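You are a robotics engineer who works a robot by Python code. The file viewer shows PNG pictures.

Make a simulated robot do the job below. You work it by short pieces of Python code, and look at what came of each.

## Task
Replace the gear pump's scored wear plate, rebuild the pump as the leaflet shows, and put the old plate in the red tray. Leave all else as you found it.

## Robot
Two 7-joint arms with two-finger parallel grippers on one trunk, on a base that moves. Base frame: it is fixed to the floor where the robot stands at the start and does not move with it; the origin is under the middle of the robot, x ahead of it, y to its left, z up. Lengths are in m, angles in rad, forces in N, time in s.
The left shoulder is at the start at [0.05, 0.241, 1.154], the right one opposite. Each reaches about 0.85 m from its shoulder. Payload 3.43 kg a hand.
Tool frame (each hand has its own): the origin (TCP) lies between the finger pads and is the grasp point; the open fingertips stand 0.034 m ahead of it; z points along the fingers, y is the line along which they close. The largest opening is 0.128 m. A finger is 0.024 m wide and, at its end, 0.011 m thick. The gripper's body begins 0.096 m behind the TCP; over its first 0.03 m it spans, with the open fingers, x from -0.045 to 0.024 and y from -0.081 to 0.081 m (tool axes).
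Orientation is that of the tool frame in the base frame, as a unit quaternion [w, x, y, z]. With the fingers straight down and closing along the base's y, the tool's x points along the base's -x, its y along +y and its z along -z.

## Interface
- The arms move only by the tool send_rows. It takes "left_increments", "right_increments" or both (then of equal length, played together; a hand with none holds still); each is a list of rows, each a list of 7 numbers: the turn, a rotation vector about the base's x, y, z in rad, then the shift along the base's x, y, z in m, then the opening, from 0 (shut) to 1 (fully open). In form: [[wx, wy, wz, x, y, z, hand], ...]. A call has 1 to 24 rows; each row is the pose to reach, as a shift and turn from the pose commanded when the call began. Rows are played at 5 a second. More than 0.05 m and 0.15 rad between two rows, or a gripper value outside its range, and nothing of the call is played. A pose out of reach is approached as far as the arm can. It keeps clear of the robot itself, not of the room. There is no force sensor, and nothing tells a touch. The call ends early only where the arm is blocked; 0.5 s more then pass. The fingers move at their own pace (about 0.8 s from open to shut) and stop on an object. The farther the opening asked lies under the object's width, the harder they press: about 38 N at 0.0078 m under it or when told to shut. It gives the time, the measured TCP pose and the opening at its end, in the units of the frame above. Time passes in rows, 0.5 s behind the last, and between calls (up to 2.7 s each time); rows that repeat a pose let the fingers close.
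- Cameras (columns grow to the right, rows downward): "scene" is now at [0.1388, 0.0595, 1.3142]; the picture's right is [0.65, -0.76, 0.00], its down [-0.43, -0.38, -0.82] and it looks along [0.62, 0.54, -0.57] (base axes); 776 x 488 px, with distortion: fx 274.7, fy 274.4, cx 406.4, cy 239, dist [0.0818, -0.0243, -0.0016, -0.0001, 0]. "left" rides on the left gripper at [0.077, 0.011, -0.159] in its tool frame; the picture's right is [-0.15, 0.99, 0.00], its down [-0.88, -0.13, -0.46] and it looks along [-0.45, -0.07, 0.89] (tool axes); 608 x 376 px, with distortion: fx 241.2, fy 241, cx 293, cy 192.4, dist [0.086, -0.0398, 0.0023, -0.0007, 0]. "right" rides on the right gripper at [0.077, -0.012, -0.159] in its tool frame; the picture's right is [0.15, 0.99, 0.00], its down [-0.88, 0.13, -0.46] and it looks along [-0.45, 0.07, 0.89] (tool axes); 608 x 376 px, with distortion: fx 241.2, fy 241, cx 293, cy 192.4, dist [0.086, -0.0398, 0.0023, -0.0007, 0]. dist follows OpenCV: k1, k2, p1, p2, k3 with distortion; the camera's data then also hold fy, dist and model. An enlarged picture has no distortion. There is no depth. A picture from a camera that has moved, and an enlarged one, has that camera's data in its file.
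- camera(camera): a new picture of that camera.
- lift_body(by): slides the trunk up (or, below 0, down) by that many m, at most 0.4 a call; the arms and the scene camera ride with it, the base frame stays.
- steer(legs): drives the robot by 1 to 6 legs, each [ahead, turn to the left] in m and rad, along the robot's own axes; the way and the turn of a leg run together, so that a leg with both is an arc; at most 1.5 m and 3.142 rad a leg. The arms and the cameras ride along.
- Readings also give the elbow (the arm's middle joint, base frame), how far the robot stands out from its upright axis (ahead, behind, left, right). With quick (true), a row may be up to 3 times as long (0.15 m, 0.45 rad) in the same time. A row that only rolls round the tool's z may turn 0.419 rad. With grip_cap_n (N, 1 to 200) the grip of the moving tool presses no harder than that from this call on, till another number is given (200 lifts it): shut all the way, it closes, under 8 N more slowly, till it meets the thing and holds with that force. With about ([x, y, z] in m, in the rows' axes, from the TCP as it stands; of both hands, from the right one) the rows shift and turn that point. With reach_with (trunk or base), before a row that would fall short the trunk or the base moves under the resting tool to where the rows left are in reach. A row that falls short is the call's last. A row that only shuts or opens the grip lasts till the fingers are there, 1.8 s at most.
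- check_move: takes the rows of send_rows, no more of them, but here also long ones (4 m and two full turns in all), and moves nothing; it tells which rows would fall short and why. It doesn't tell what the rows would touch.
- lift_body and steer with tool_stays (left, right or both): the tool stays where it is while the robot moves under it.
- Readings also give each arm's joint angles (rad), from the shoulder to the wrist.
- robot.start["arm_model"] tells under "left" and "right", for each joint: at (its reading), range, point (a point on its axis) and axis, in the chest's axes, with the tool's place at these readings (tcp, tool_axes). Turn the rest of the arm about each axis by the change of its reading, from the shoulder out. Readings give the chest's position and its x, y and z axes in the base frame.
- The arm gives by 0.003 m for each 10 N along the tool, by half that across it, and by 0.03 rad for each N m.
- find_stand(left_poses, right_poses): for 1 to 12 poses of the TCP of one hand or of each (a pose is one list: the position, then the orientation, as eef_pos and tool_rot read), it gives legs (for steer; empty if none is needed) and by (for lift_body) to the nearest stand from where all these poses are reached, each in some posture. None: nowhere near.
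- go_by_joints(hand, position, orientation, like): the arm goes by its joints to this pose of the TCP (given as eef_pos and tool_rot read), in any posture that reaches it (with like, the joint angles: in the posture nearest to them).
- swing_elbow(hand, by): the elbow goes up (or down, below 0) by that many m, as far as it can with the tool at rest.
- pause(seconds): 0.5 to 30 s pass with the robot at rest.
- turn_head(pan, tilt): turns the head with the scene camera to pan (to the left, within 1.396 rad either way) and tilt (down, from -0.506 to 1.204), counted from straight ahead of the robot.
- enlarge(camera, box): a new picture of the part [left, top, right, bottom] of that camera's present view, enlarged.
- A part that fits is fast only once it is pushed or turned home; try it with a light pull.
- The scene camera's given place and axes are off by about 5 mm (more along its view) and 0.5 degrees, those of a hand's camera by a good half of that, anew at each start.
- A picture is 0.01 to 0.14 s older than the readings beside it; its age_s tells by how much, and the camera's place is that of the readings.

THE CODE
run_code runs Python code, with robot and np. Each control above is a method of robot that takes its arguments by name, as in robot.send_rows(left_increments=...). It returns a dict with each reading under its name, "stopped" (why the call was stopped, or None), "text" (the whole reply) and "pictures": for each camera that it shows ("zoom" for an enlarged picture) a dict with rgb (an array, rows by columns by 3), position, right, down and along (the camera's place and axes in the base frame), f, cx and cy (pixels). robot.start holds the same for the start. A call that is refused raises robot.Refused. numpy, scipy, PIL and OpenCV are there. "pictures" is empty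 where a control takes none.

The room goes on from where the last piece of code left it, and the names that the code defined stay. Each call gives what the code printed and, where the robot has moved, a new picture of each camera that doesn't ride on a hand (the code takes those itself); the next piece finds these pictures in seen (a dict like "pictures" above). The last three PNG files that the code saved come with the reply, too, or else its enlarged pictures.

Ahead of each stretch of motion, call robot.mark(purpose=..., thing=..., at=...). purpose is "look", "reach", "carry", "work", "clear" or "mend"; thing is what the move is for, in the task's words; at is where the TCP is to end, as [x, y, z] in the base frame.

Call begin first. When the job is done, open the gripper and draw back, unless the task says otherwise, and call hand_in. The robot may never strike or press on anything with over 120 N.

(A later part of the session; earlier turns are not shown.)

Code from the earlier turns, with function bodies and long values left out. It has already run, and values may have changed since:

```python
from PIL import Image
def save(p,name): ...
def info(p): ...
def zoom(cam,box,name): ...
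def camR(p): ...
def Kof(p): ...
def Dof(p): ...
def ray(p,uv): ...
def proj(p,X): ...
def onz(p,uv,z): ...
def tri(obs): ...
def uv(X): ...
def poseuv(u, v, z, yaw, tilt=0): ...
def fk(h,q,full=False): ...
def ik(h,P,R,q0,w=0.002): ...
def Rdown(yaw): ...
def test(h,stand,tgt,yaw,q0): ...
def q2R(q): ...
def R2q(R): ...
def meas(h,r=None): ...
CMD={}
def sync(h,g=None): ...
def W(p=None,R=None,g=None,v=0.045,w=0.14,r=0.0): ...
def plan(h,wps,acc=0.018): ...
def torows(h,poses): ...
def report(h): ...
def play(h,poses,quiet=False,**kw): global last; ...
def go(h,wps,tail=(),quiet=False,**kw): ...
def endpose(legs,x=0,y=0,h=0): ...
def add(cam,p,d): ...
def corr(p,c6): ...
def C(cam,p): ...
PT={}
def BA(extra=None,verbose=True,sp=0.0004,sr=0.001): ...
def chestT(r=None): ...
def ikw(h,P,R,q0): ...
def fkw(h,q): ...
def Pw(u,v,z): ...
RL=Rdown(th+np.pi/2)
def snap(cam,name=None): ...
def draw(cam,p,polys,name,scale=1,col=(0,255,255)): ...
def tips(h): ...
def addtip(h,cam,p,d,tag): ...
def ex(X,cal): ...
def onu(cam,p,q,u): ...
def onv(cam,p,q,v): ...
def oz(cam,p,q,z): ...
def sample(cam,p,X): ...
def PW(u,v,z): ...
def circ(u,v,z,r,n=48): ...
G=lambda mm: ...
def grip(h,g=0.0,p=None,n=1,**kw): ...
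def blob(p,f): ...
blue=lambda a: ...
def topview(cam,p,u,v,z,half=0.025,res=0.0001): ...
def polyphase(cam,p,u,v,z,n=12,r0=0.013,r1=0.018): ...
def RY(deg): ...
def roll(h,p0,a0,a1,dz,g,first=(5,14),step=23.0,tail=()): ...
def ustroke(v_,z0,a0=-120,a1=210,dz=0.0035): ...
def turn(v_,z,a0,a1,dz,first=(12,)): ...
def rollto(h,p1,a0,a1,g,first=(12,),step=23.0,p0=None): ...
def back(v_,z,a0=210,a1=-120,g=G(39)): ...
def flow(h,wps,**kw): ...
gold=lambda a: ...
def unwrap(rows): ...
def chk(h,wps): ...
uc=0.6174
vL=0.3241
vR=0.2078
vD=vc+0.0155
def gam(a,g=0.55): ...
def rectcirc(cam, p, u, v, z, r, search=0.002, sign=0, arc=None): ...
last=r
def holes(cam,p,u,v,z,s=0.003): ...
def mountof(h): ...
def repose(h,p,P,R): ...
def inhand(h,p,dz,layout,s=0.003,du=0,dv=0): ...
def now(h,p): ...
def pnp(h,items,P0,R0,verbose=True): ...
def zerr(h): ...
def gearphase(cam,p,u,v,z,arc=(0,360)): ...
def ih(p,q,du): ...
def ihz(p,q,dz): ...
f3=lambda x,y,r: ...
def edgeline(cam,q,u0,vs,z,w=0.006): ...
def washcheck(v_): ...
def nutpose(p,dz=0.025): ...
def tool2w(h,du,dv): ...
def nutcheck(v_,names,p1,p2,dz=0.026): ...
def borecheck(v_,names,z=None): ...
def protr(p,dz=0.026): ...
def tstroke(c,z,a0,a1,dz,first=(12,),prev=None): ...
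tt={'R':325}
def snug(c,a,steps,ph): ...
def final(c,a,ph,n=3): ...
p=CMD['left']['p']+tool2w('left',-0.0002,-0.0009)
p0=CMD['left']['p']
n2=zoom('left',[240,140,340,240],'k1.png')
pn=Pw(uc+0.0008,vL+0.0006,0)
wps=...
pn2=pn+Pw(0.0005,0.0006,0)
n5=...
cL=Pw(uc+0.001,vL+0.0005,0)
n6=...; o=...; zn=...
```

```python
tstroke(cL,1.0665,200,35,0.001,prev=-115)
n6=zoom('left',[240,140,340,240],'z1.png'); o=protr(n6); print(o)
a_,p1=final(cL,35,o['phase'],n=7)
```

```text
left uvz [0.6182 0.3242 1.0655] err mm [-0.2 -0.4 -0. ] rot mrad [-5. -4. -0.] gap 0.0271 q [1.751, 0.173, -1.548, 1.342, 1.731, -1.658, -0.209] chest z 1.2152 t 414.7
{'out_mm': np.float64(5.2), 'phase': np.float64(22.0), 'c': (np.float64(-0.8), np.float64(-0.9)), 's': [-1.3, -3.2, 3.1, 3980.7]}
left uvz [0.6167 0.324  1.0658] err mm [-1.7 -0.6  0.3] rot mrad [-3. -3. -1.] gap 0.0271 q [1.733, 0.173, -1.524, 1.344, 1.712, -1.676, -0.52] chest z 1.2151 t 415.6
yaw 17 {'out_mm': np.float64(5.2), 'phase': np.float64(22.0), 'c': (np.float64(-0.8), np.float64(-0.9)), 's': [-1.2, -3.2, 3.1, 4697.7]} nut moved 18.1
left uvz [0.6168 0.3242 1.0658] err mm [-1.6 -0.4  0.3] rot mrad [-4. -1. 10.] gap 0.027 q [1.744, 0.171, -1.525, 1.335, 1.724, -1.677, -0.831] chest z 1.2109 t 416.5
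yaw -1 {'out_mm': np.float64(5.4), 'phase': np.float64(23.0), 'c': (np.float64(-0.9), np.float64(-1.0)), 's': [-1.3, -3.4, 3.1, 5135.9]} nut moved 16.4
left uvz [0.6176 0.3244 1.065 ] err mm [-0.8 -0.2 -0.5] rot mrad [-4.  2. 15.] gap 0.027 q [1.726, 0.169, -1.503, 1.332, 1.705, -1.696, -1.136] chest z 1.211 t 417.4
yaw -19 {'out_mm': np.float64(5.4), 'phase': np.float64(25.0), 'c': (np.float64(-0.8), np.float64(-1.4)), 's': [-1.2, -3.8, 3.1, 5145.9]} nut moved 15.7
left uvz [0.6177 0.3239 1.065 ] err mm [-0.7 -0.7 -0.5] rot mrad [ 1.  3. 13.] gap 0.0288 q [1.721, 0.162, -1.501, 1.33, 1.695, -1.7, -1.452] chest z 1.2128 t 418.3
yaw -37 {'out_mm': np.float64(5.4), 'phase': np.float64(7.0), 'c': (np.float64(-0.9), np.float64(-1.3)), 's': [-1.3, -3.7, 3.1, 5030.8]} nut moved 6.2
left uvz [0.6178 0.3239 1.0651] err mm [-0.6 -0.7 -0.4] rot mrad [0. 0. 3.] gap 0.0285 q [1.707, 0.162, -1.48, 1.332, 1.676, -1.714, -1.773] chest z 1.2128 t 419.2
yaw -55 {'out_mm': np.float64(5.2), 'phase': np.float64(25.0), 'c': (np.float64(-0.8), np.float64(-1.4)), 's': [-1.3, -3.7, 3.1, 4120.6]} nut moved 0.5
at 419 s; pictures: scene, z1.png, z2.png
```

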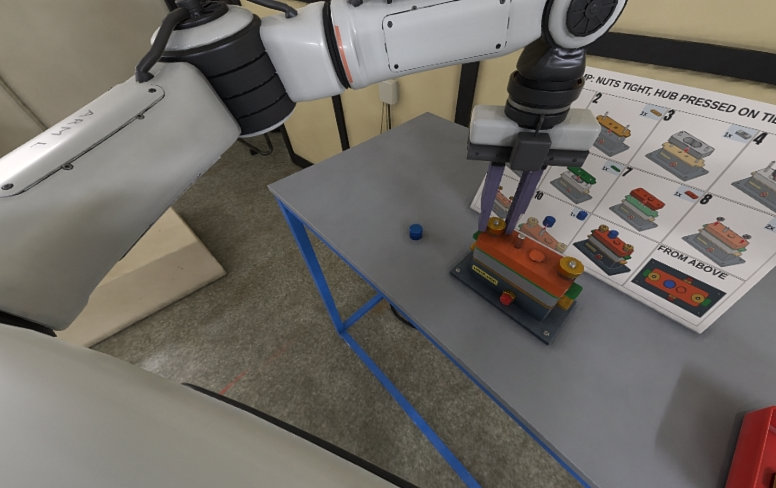

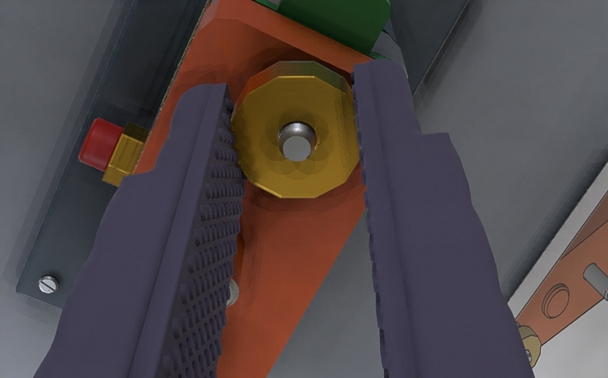

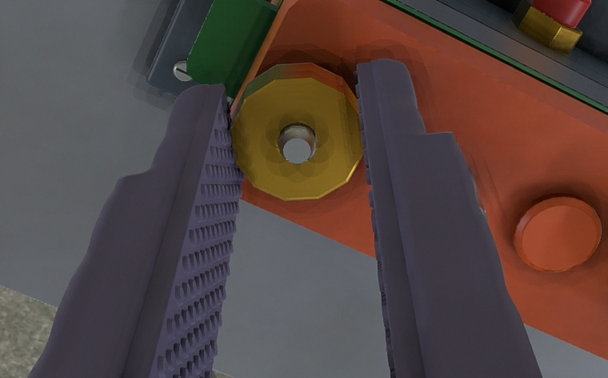

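```python
robot.mark(purpose='clear',thing='the left nut',at=Pw(uc,vL,1.11).tolist())
grip('left',G(41),quiet=True)
u_,v_=0.5958,0.4748
robot.mark(purpose='reach',thing='the hub',at=Pw(u_,v_,0.954).tolist())
wps=[W(cL+[0,0,1.11],RY(a_+18),r=0.022,v=0.03),W(Pw(u_,v_,1.09),RY(-10),g=G(44),r=0.045),W(Pw(u_,v_,0.9545),RL,v=0.025)]
if chk('left',wps): go('left',wps)
h1=zoom('left',[230,130,380,250],'z1.png'); s2=zoom('scene',[470,205,600,310],'z2.png')
print(inhand('left',h1,0.017,[(0,0.0133)],0.004)); print('reference (gripped at removal)',ihz(h1,(251,161),0.0157))
print(polyphase('scene',s2,uc,vR,1.041),polyphase('scene',s2,uc,vL,1.041))
```

```text
13 rows every row is in reach
left uvz [0.5968 0.4756 0.9547] err mm [1.  0.8 0.2] rot mrad [-4.  5. -5.] gap 0.0443 q [1.541, 0.51, -1.604, 1.415, 1.557, -1.522, -1.1] chest z 1.2162 t 423.2
[[-0.0015 -0.0016  0.013   2.5155]]
reference (gripped at removal) [ -0.6  -0.3 -15.7]
[ 8.1641 23.      0.0144 -0.0008  0.0004] [ 6.9826 29.      0.0146 -0.0008 -0.    ]
at 423 s; pictures: scene, z1.png, z2.png
```

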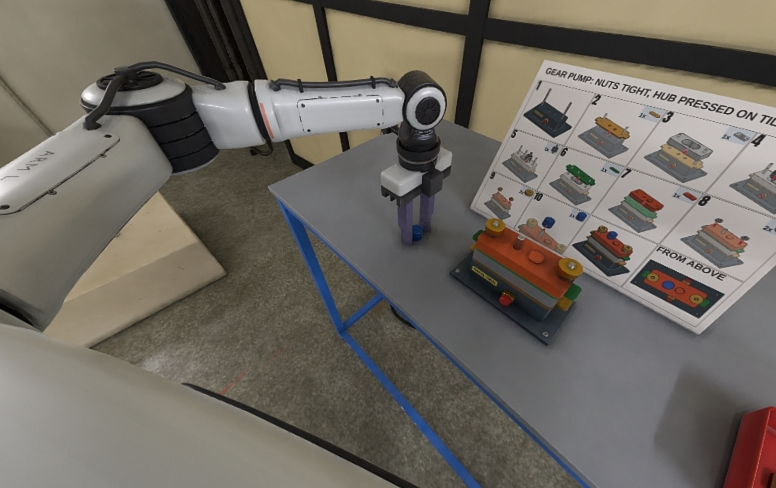

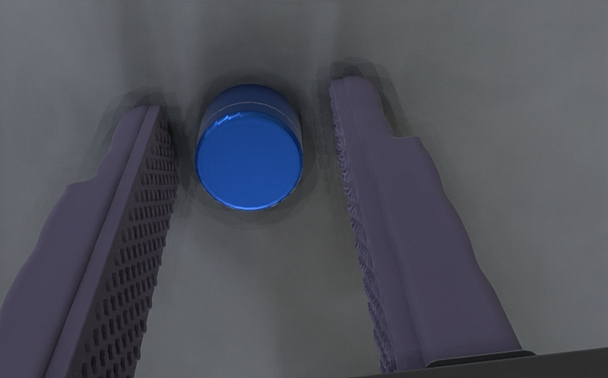

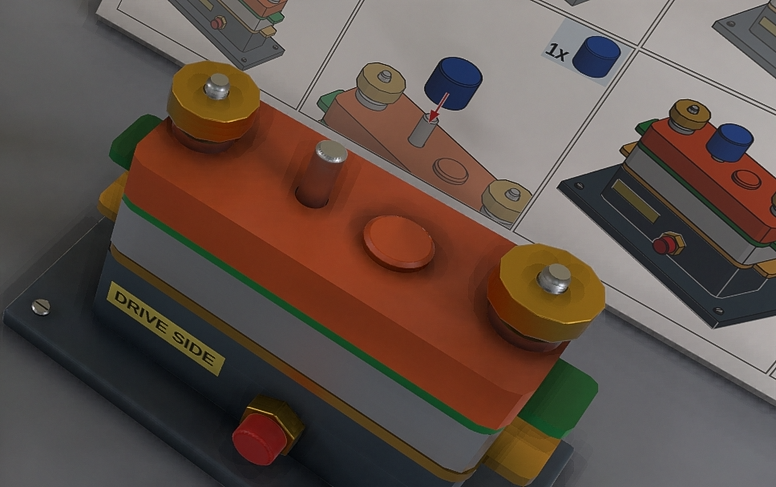

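```python
robot.mark(purpose='carry',thing='the hub, onto the drive shaft',at=Pw(uc,vD,1.075).tolist())
p=CMD['left']['p']+Pw(-0.0007,-0.0007,0)
grip('left',0.0,p=p); h2=zoom('left',[230,130,380,250],'k1.png'); print(inhand('left',h2,0.017,[(0,0.0133)],0.004))
phb=Pw(uc+0.0012,vD+0.0012,0)
go('left',[W(p+[0,0,0.015],v=0.012),W(p+[0,0,0.155],r=0.045),W(phb+[0,0,1.11],r=0.012),W(phb+[0,0,1.0835],v=0.01)])
def hubcheck():
    a=zoom('left',[230,35,360,150],'z3.png'); b=zoom('left',[245,135,345,235],'k1.png')
    Pn,Rn=pnp('left',[(a,['sNL','sFL','stL'])],CMD['left']['p']-[0,0,0.0006],CMD['left']['R'])
    q=repose('left',b,Pn,Rn); P=uv(Pn)
    top=rectcirc('left',q,P[0],P[1],P[2]-0.0172,0.0133,0.003); bot=rectcirc('left',q,top[0],top[1],P[2]-0.0372,0.0135,0.002,arc=(35,145))
    print('hub top',top,'bottom',bot,'shaft',uv(PT['shD']))
    q2=dict(q); q2['rgb']=gam(q['rgb'],0.6)
    draw('left',q2,[circ(top[0],top[1],P[2]-z,0.0135) for z in (0.0172,0.0372)]+[circ(0.6174,0.2815,1.021,0.005),circ(0.6174,0.2815,1.021,0.0055)],'z1.png',2)
    s2=zoom('scene',[490,205,560,265],'k1.png')
    draw('scene',s2,[circ(top[0],top[1],P[2]-z,0.0135) for z in (0.0172,0.0372)]+[circ(0.6174,0.2815,1.021,0.005),circ(0.6174,0.2815,1.043,0.004)],'z2.png')
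    return top,bot
top,bot=hubcheck()
```

```text
left uvz [0.5959 0.4748 0.9546] err mm [0.8 0.7 0.1] rot mrad [-1.  4.  2.] gap 0.0267 q [1.539, 0.511, -1.604, 1.422, 1.555, -1.522, -1.086] chest z 1.2162 t 424.3
[[-0.0008 -0.0004  0.013   2.3699]]
left uvz [0.6188 0.2831 1.084 ] err mm [0.2 0.5 0.5] rot mrad [-1.  4.  2.] gap 0.0267 q [1.773, 0.063, -1.503, 1.276, 1.747, -1.705, -0.764] chest z 1.212 t 427.4
pnp [0.6188 0.2815 1.0827] d mm [ 0.2 -1.2 -0.2] rot [ 7.9 -0.  -2. ] res [ 0.7 -1.  -0.8 -0.   0.1  0.7]
hub top [0.618  0.2811 0.013  2.5052] bottom [0.6182 0.2824 0.0137 1.8258] shaft [0.6172 0.2814 1.0427]
at 427 s; pictures: scene, z1.png, k1.png, z2.png
```

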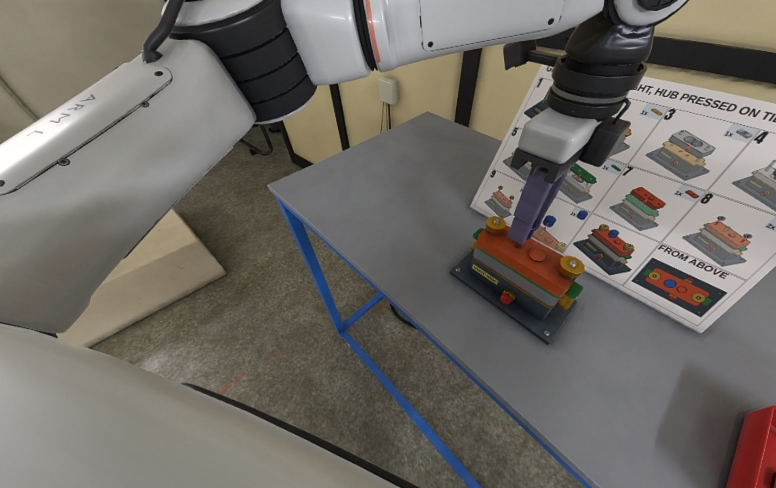

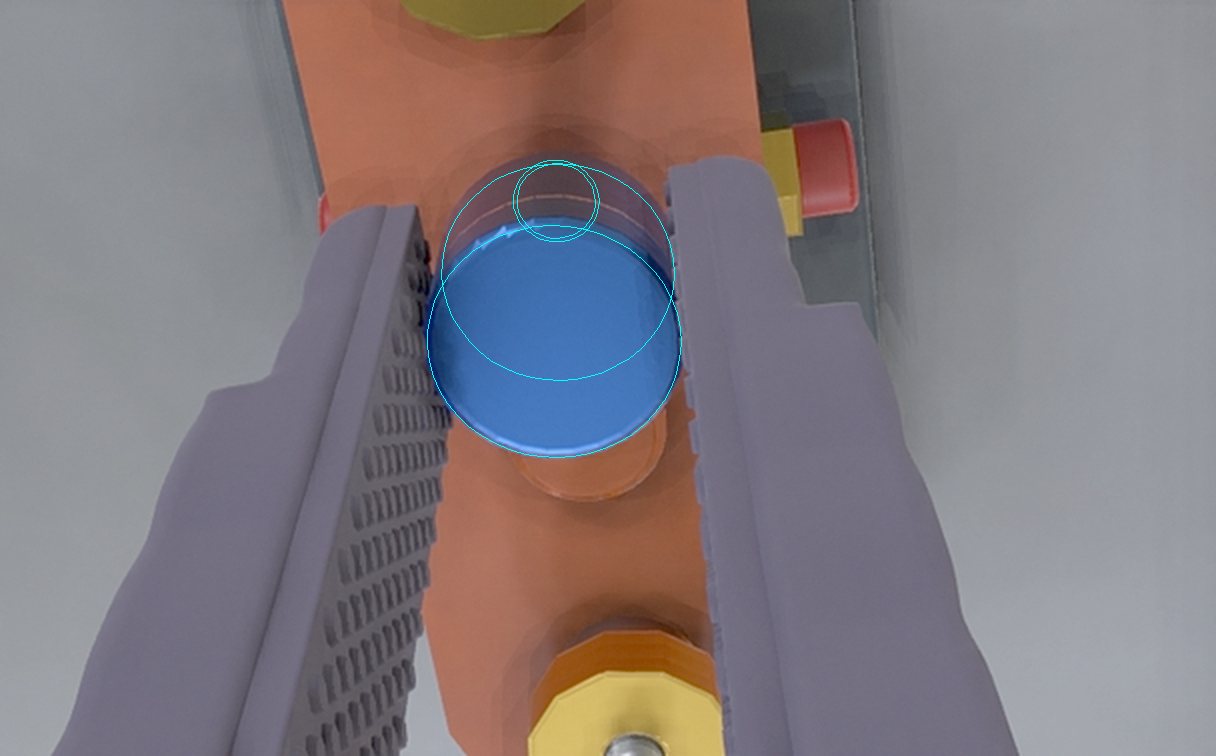

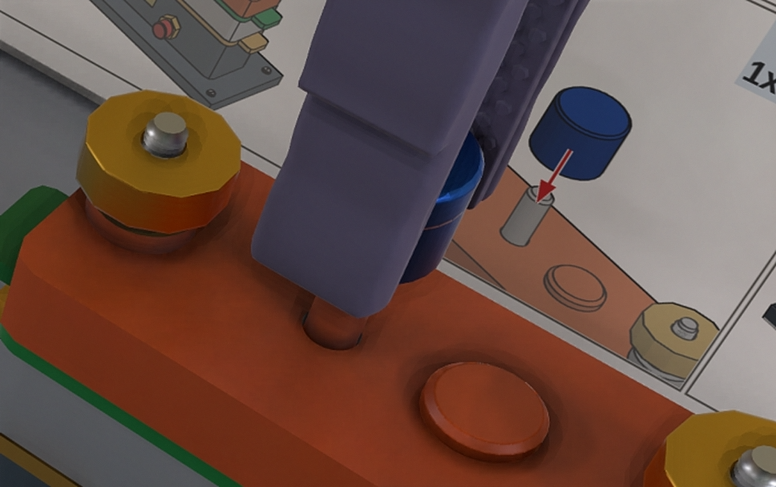

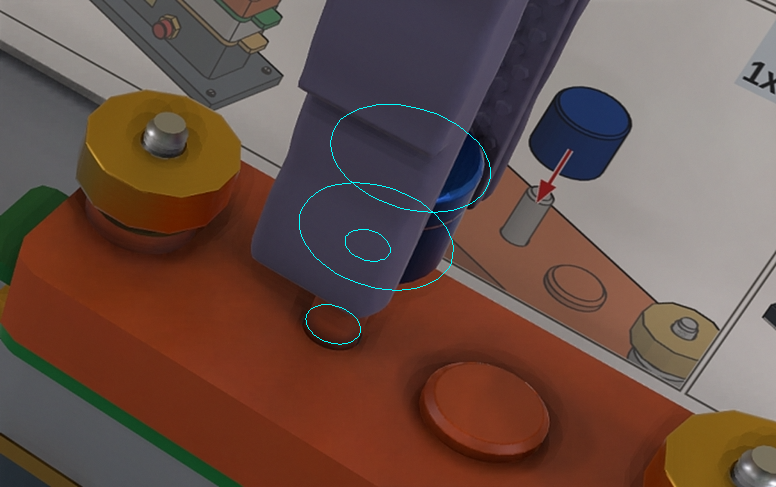

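```python
phb=phb+Pw(-0.0008,-0.0007,0)
go('left',[W(phb+[0,0,1.0825],v=0.002),W(phb+[0,0,1.076],v=0.003)])
top,bot=hubcheck()
h3=zoom('left',[230,130,380,250],'k1.png'); print(inhand('left',h3,0.017,[(0,0.0133)],0.004))
```

```text
left uvz [0.6179 0.2805 1.0754] err mm [ 0.1 -1.4 -0.6] rot mrad [-1.  4.  2.] gap 0.0267 q [1.761, 0.065, -1.508, 1.292, 1.738, -1.695, -0.754] chest z 1.212 t 428.2
pnp [0.6177 0.2799 1.0753] d mm [-0.1 -2.1 -0.1] rot [ 6.5 -1.2 -0.8] res [ 0.6 -0.6 -0.6 -0.2  0.   0.6]
hub top [0.6167 0.2801 0.0136 2.5576] bottom [0.6171 0.2806 0.0138 1.6139] shaft [0.6172 0.2814 1.0427]
[[-0.001   0.0002  0.0136  2.4755]]
at 428 s; pictures: scene, z1.png, z2.png, k1.png
```

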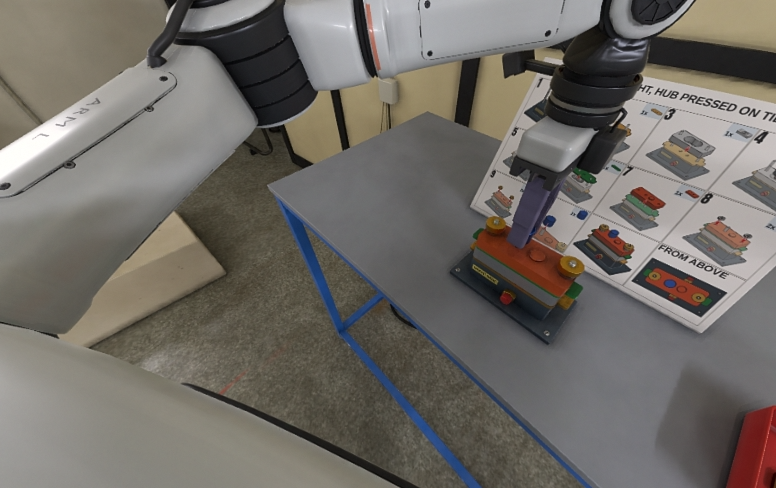

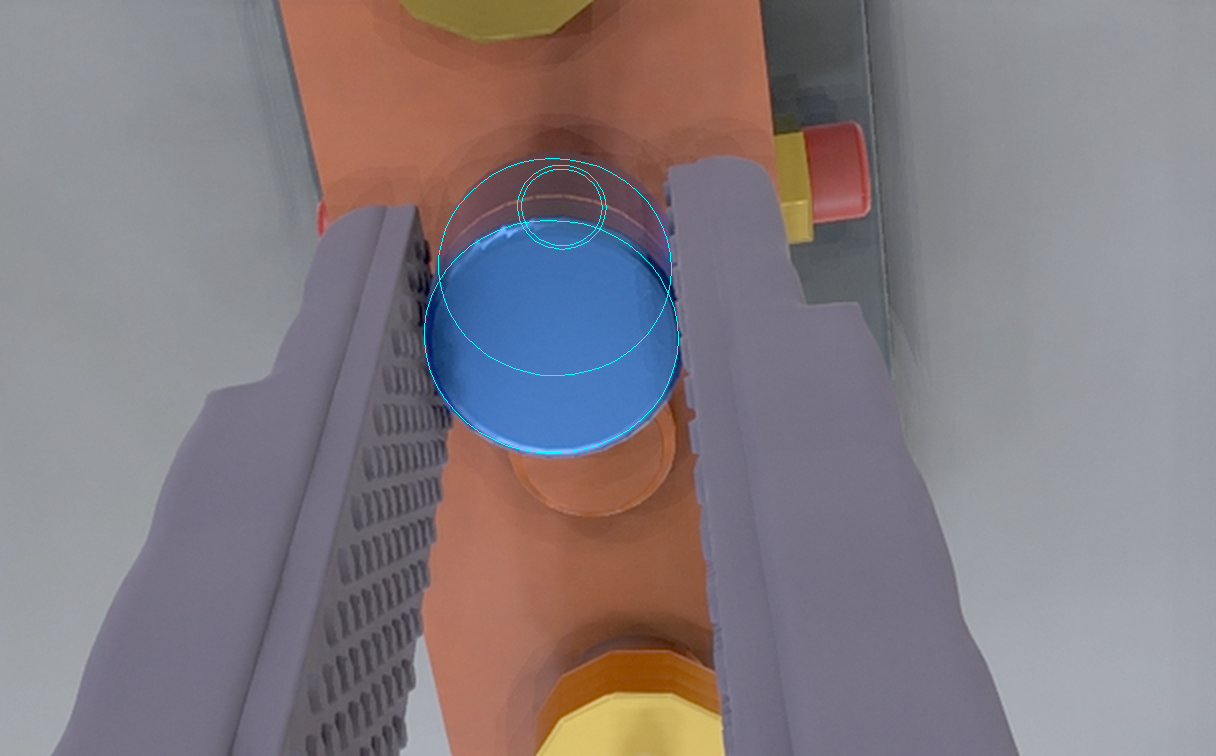

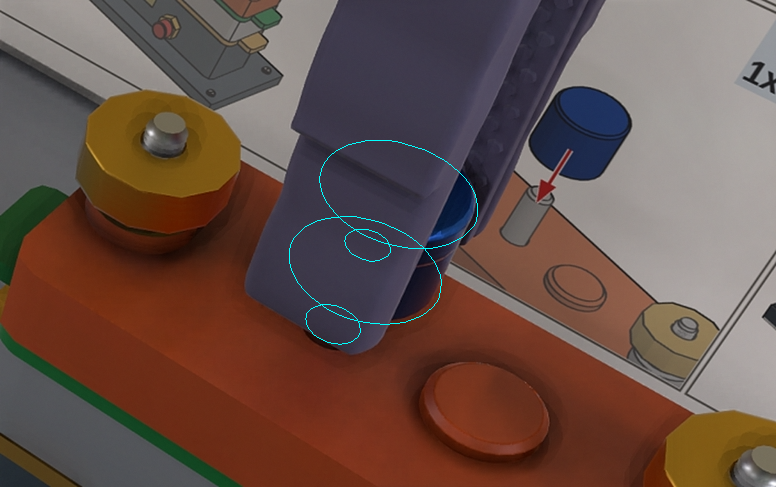

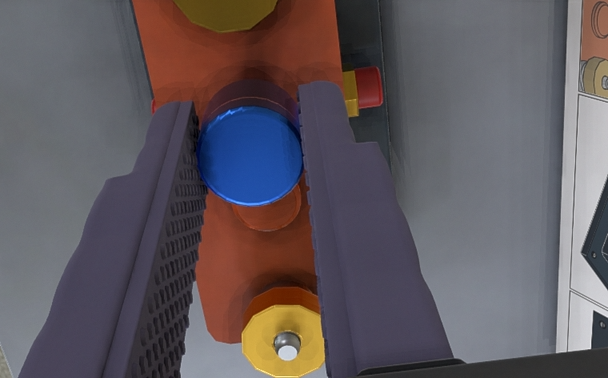

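```python
robot.mark(purpose='work',thing='press the hub on till it clicks',at=Pw(uc,vD,1.0668).tolist())
phb=phb+Pw(0.0001,0.0004,0)
go('left',[W(phb+[0,0,1.0665],v=0.004),W(phb+[0,0,1.059],v=0.003)])
def hubz():
    a=zoom('left',[230,45,360,150],'z3.png'); h3=zoom('left',[230,130,380,250],'z1.png'); s2=zoom('scene',[490,205,560,265],'z2.png')
    P0=meas('left')[0]; Pn,Rn=pnp('left',[(a,['sNL','sFL','stL']),(h3,['stR'])],P0,CMD['left']['R'])
    print('in hand',inhand('left',h3,0.017,[(0,0.0136)],0.004),blob(h3,blue)); return h3,s2
print('before',blob(h3,blue))
h4,s4=hubz()
```

```text
left uvz [0.6175 0.2804 1.0672] err mm [-0.4 -1.9  8.2] rot mrad [-4.  2.  2.] gap 0.0267 q [1.744, 0.068, -1.513, 1.3, 1.723, -1.681, -0.752] chest z 1.2117 t 429.4
before (array([ 201,  107,  101,   99, 7976], dtype=int32), array([250.3319, 155.8669]))
pnp [0.6175 0.2794 1.066 ] d mm [ 0.  -1.  -1.2] rot [ 8.4 -2.1 -0.6] res [ 0.2 -1.2 -0.1  0.6 -0.4  0.8  0.5 -0.6]
in hand [[-0.0007  0.0003  0.0138  2.5857]] (array([ 202,  107,  100,   99, 7940], dtype=int32), array([250.3518, 155.9261]))
at 429 s; pictures: scene, z3.png, z1.png, z2.png
```

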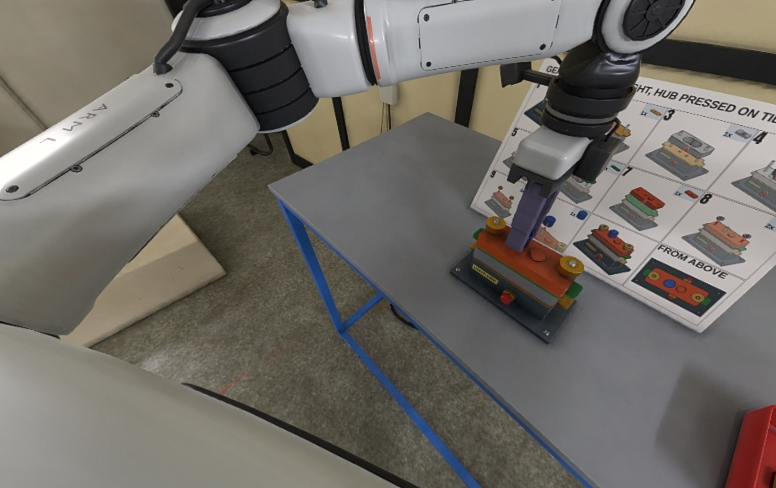

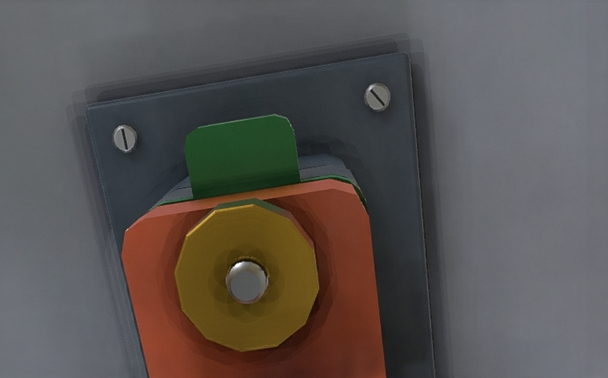

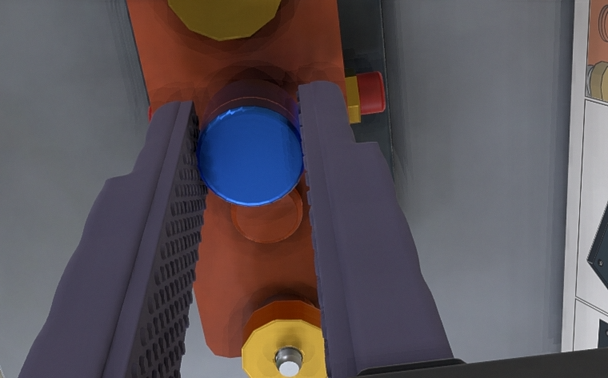

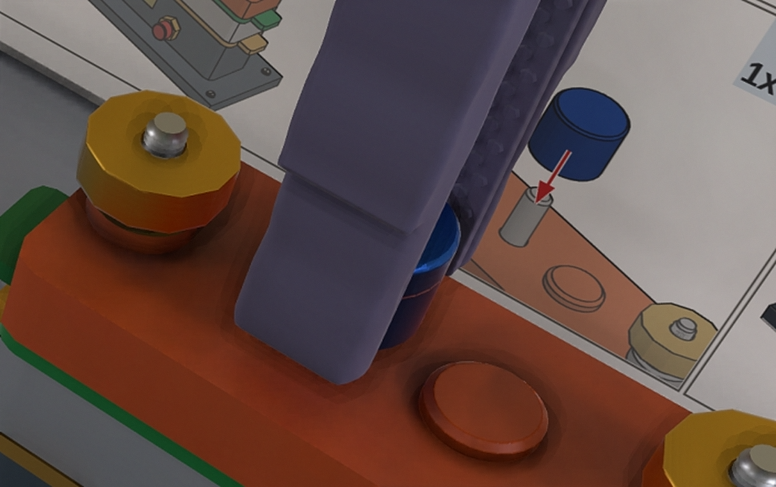

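```python
print(CMD['left'], phb)
report('left')
zoom('scene',[490,205,560,265],'a.png')
```

```text
{'p': array([0.5494, 0.3996, 1.059 ]), 'R': array([[-0.1988,  0.98  ,  0.    ],
       [ 0.98  ,  0.1988,  0.    ],
       [ 0.    ,  0.    , -1.    ]]), 'g': 0.0} [0.5494 0.3996 0.    ]
left uvz [0.6175 0.2804 1.0672] err mm [-0.4 -1.9  8.2] rot mrad [-4.  2.  2.] gap 0.0267 q [1.744, 0.068, -1.513, 1.3, 1.723, -1.681, -0.752] chest z 1.2117 t 429.4
at 429 s; pictures: a.png
```

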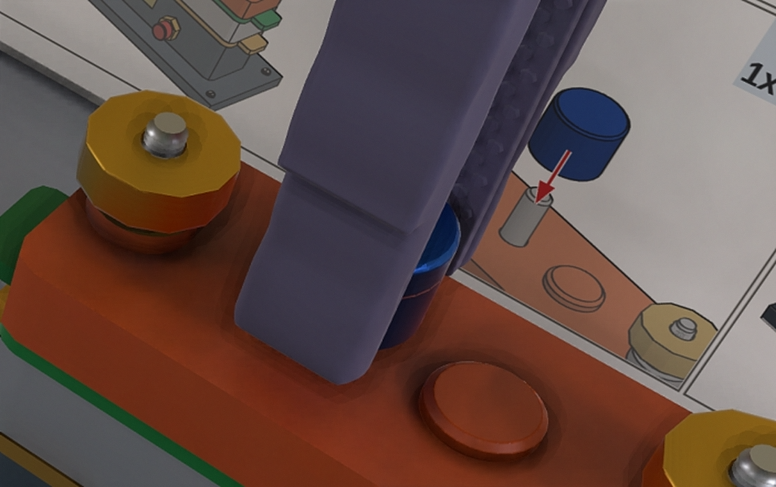

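```python
s_before=zoom('scene',[490,205,560,265],'k1.png')
l_before=zoom('left',[230,130,380,250],'k1.png')
robot.mark(purpose='work',thing='hub: light pull to check that it has clicked',at=list(map(float,phb+[0,0,1.0712])))
r=play('left',[(phb+[0,0,1.066],RL,0.0),(phb+[0,0,1.0712],RL,0.0)])
report('left')
h3,s2=hubz()
```

```text
left uvz [0.6177 0.2808 1.0675] err mm [-0.2 -1.6 -3.7] rot mrad [-8.  4. -0.] gap 0.0267 q [1.744, 0.072, -1.506, 1.304, 1.726, -1.686, -0.752] chest z 1.2113 t 430.1
left uvz [0.6177 0.2808 1.0675] err mm [-0.2 -1.6 -3.7] rot mrad [-8.  4. -0.] gap 0.0267 q [1.744, 0.072, -1.506, 1.304, 1.726, -1.686, -0.752] chest z 1.2113 t 430.1
pnp [0.6175 0.2797 1.0662] d mm [-0.1 -1.1 -1.3] rot [ 5.6 -0.1 -0.3] res [-0.  -1.1 -0.   0.8 -0.4  0.6  0.5 -0.6]
in hand [[-0.0007  0.0003  0.0138  2.6021]] (array([ 201,  107,  101,   99, 7971], dtype=int32), array([250.3565, 155.9728]))
at 430 s; pictures: scene, z3.png, z1.png, z2.png
```

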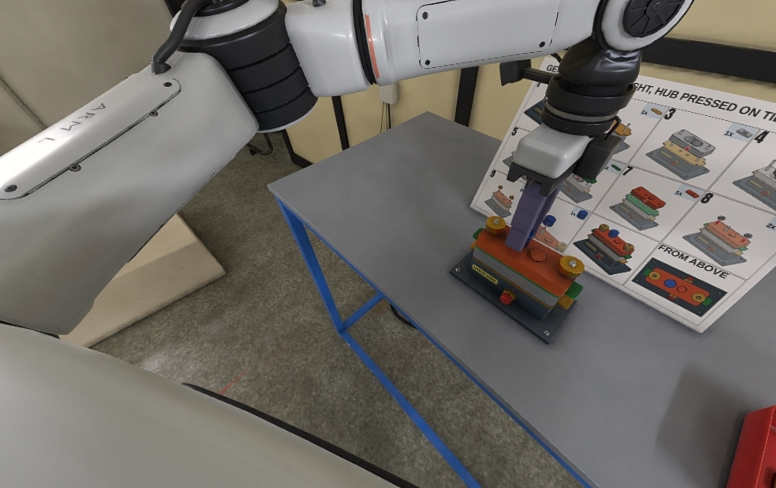

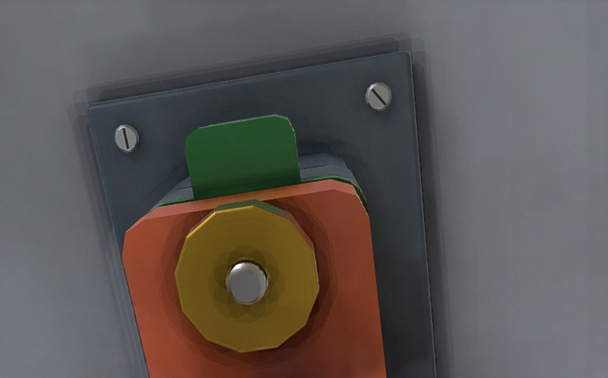

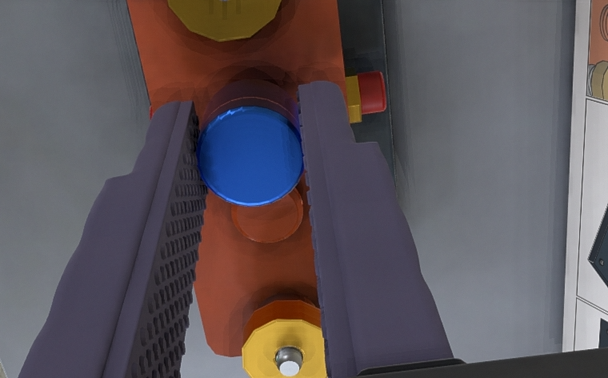

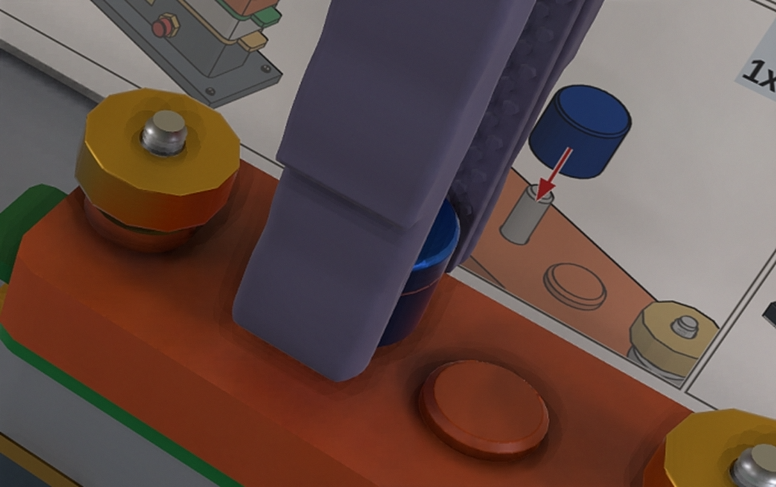

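```python
import cv2
def shift(A,B,box):
    x0,y0,x1,y1=box
    a=A['rgb'][y0:y1,x0:x1].astype(np.float32); b=B['rgb'][y0-14:y1+14,x0-14:x1+14].astype(np.float32)
    m=cv2.matchTemplate(b,a,cv2.TM_SQDIFF); j,i=np.unravel_index(m.argmin(),m.shape)
    sx=0.5*(m[j,i-1]-m[j,i+1])/(m[j,i-1]-2*m[j,i]+m[j,i+1]); sy=0.5*(m[j-1,i]-m[j+1,i])/(m[j-1,i]-2*m[j,i]+m[j+1,i])
    return np.round([i-14+sx,j-14+sy],2)
print('nut',shift(s_before,s2,(70,80,240,250)),'boss',shift(s_before,s2,(415,350,560,465)),'hub',shift(s_before,s2,(405,200,465,345)),'finger',shift(s_before,s2,(225,140,400,390)))
print('px per mm', s2['f']/np.linalg.norm(np.array(s2['position'])-Pw(uc,vD,1.05))/1000)
print('hub in hand before/after',blob(l_before,blue),blob(h3,blue))
```

```text
nut [-0.95 -2.13] boss [ 0.25 -0.72] hub [-1.17 -3.18] finger [-1.46 -2.91]
px per mm 5.046149038752002
hub in hand before/after (array([ 202,  107,  100,   99, 7892], dtype=int32), array([250.5229, 155.9307])) (array([ 201,  107,  101,   99, 7971], dtype=int32), array([250.3565, 155.9728]))
at 430 s; pictures: none, as the robot has not moved
```

```python
pe=Pw(0.53,0.50,1.16)
wps=[W(phb+[0,0,1.135],RL,G(50),r=0.02),W(pe,RL,1.0)]
print(chk('left',wps))
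robot.mark(purpose='clear',thing='hub: let go and draw back',at=list(map(float,pe)))
play('left',[(phb+[0,0,1.0675],RL,0.0),(phb+[0,0,1.0675],RL,G(44)),(phb+[0,0,1.0675],RL,G(44))])
report('left')
assert last['left_finger_gap']>0.038
go('left',wps)
report('left')
zA=zoom('scene',[440,195,610,350],'z1.png'); zB=zoom('scene',[490,205,560,265],'z2.png')
print(rectcirc('scene',zB,uc,vD,1.0496,0.0136))
```

```text
9 rows every row is in reach
True
left uvz [0.6165 0.2825 1.0668] err mm [-1.4  0.1 -0.7] rot mrad [-3. -3. -0.] gap 0.0437 q [1.745, 0.077, -1.525, 1.316, 1.724, -1.669, -0.747] chest z 1.2153 t 431.1
left uvz [0.6165 0.2825 1.0668] err mm [-1.4  0.1 -0.7] rot mrad [-3. -3. -0.] gap 0.0437 q [1.745, 0.077, -1.525, 1.316, 1.724, -1.669, -0.747] chest z 1.2153 t 431.1
left uvz [0.5294 0.5003 1.1599] err mm [-0.6  0.3 -0.1] rot mrad [-5. -4. -0.] gap 0.1281 q [1.941, 0.672, -1.529, 1.539, 1.861, -1.841, -1.086] chest z 1.2143 t 433.3
left uvz [0.5294 0.5003 1.1599] err mm [-0.6  0.3 -0.1] rot mrad [-5. -4. -0.] gap 0.1281 q [1.941, 0.672, -1.529, 1.539, 1.861, -1.841, -1.086] chest z 1.2143 t 433.3
[0.6183 0.2817 0.0139 2.8419]
at 433 s; pictures: scene, z1.png, z2.png
```

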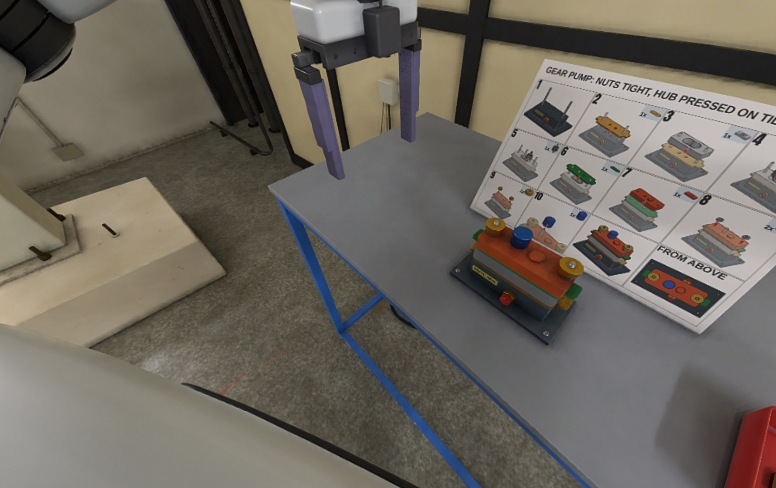

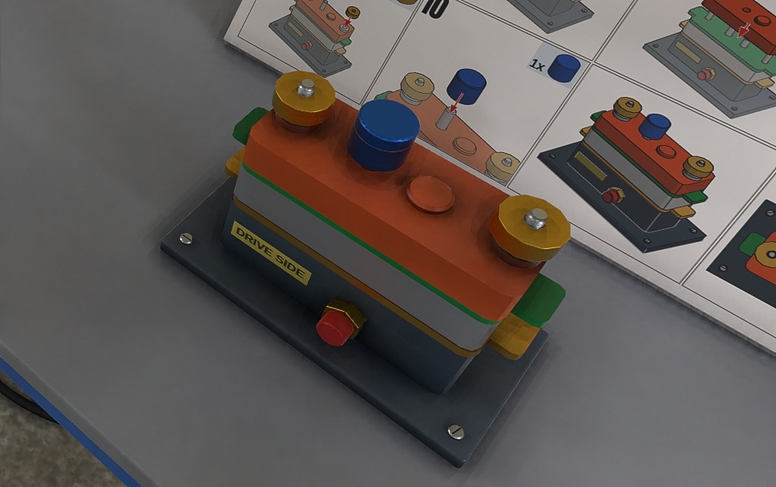

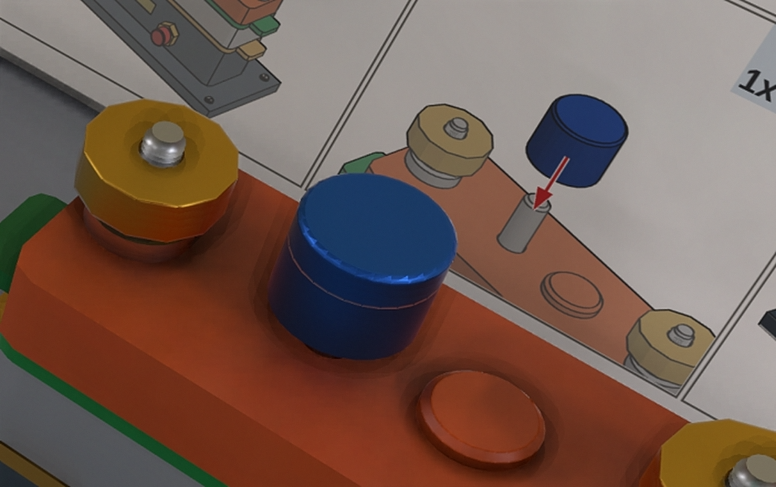

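```python
from PIL import Image
pr=robot.camera(camera='right')['pictures']['right']; pl=robot.camera(camera='left')['pictures']['left']
Image.fromarray(pr['rgb']).resize((1216,752)).save('z1.png')
Image.fromarray(pl['rgb']).resize((1216,752)).save('z2.png')
Image.fromarray(robot.start['pictures']['scene']['rgb']).save('z3.png')
report('right')
```

```text
right uvz [ 0.5993 -0.1164  1.1482] err mm [-0.7 23.6 -1.8] rot mrad [-3.  3.  5.] gap 0.0891 q [2.948, 1.491, -2.358, 2.147, 1.991, -2.011, -0.438] chest z 1.2143 t 433.3
at 433 s; pictures: z1.png, z2.png, z3.png
```

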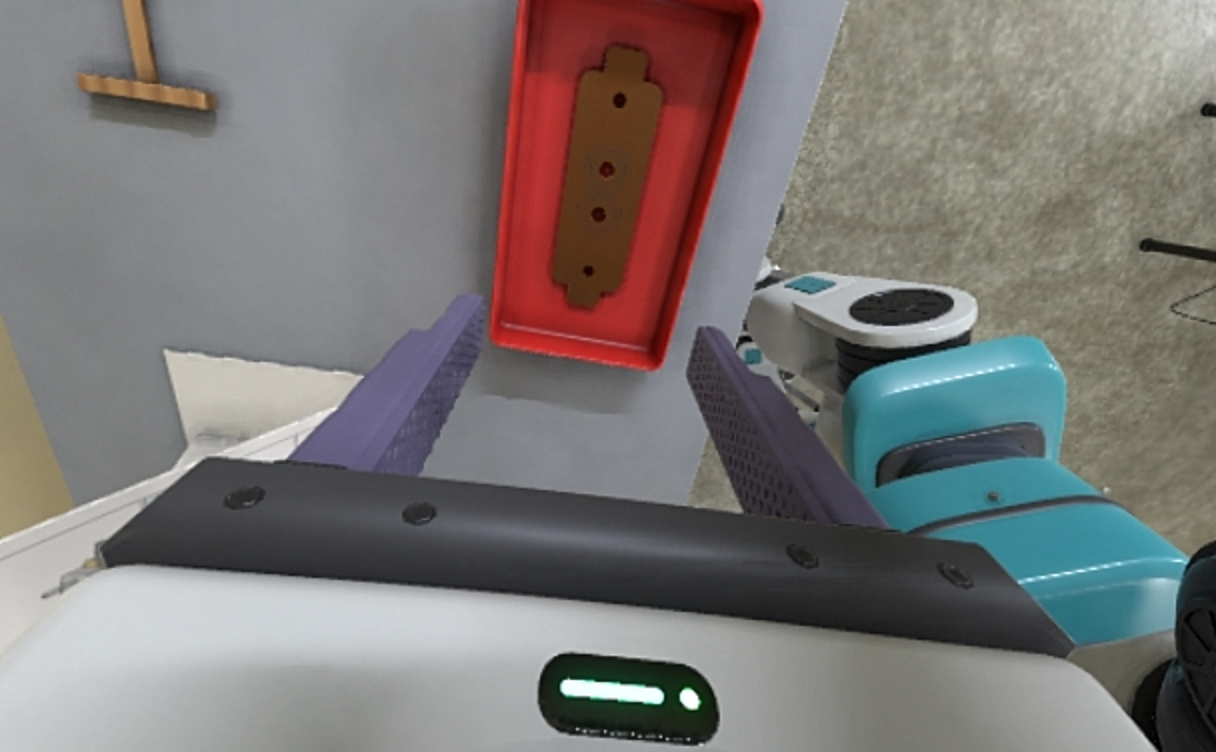

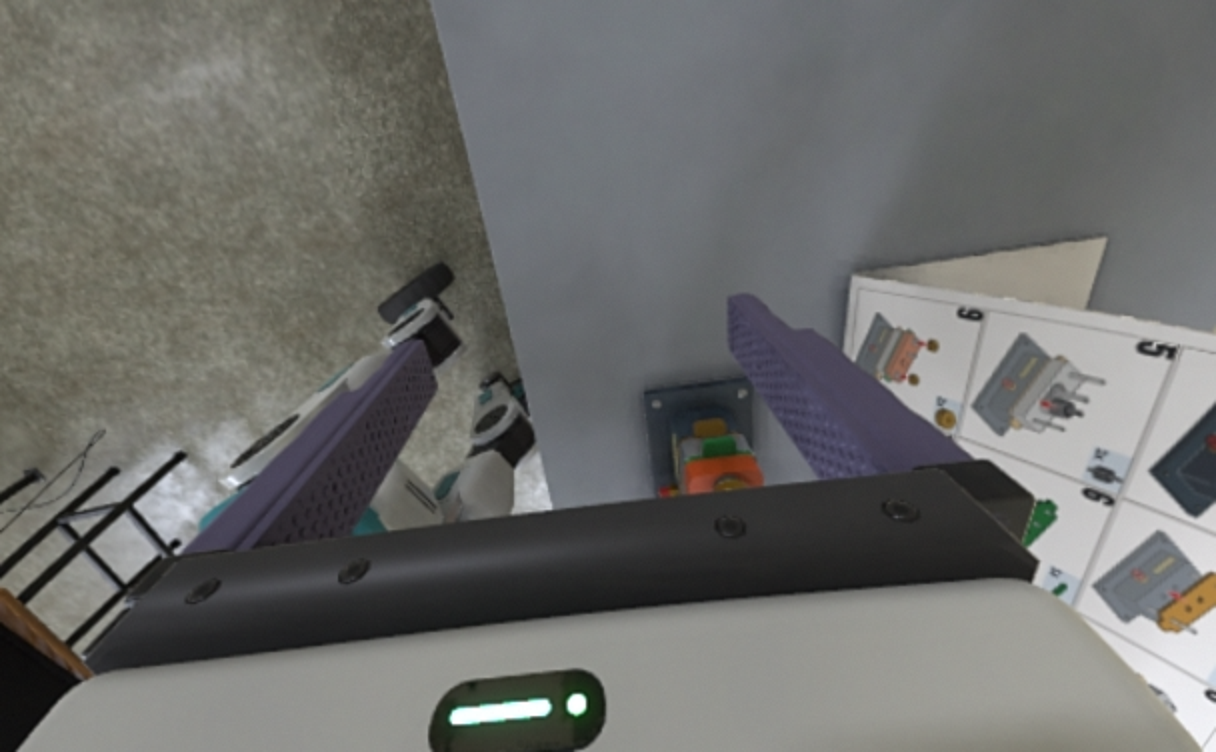

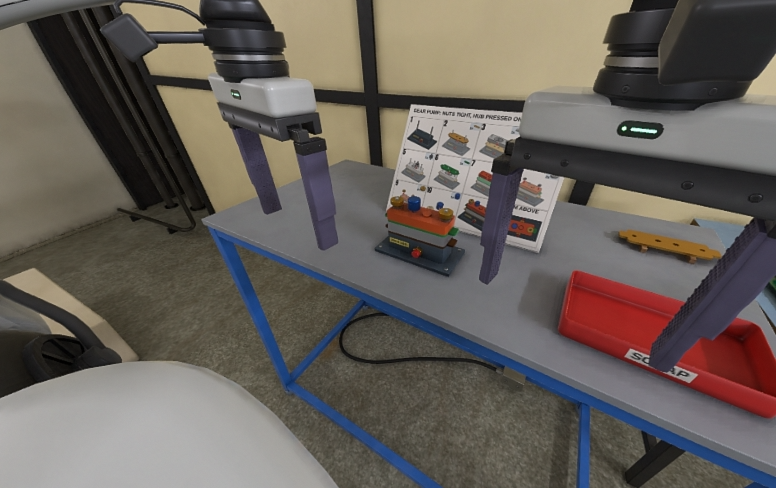

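Request:
hand_in()

```text
Handed in.
```

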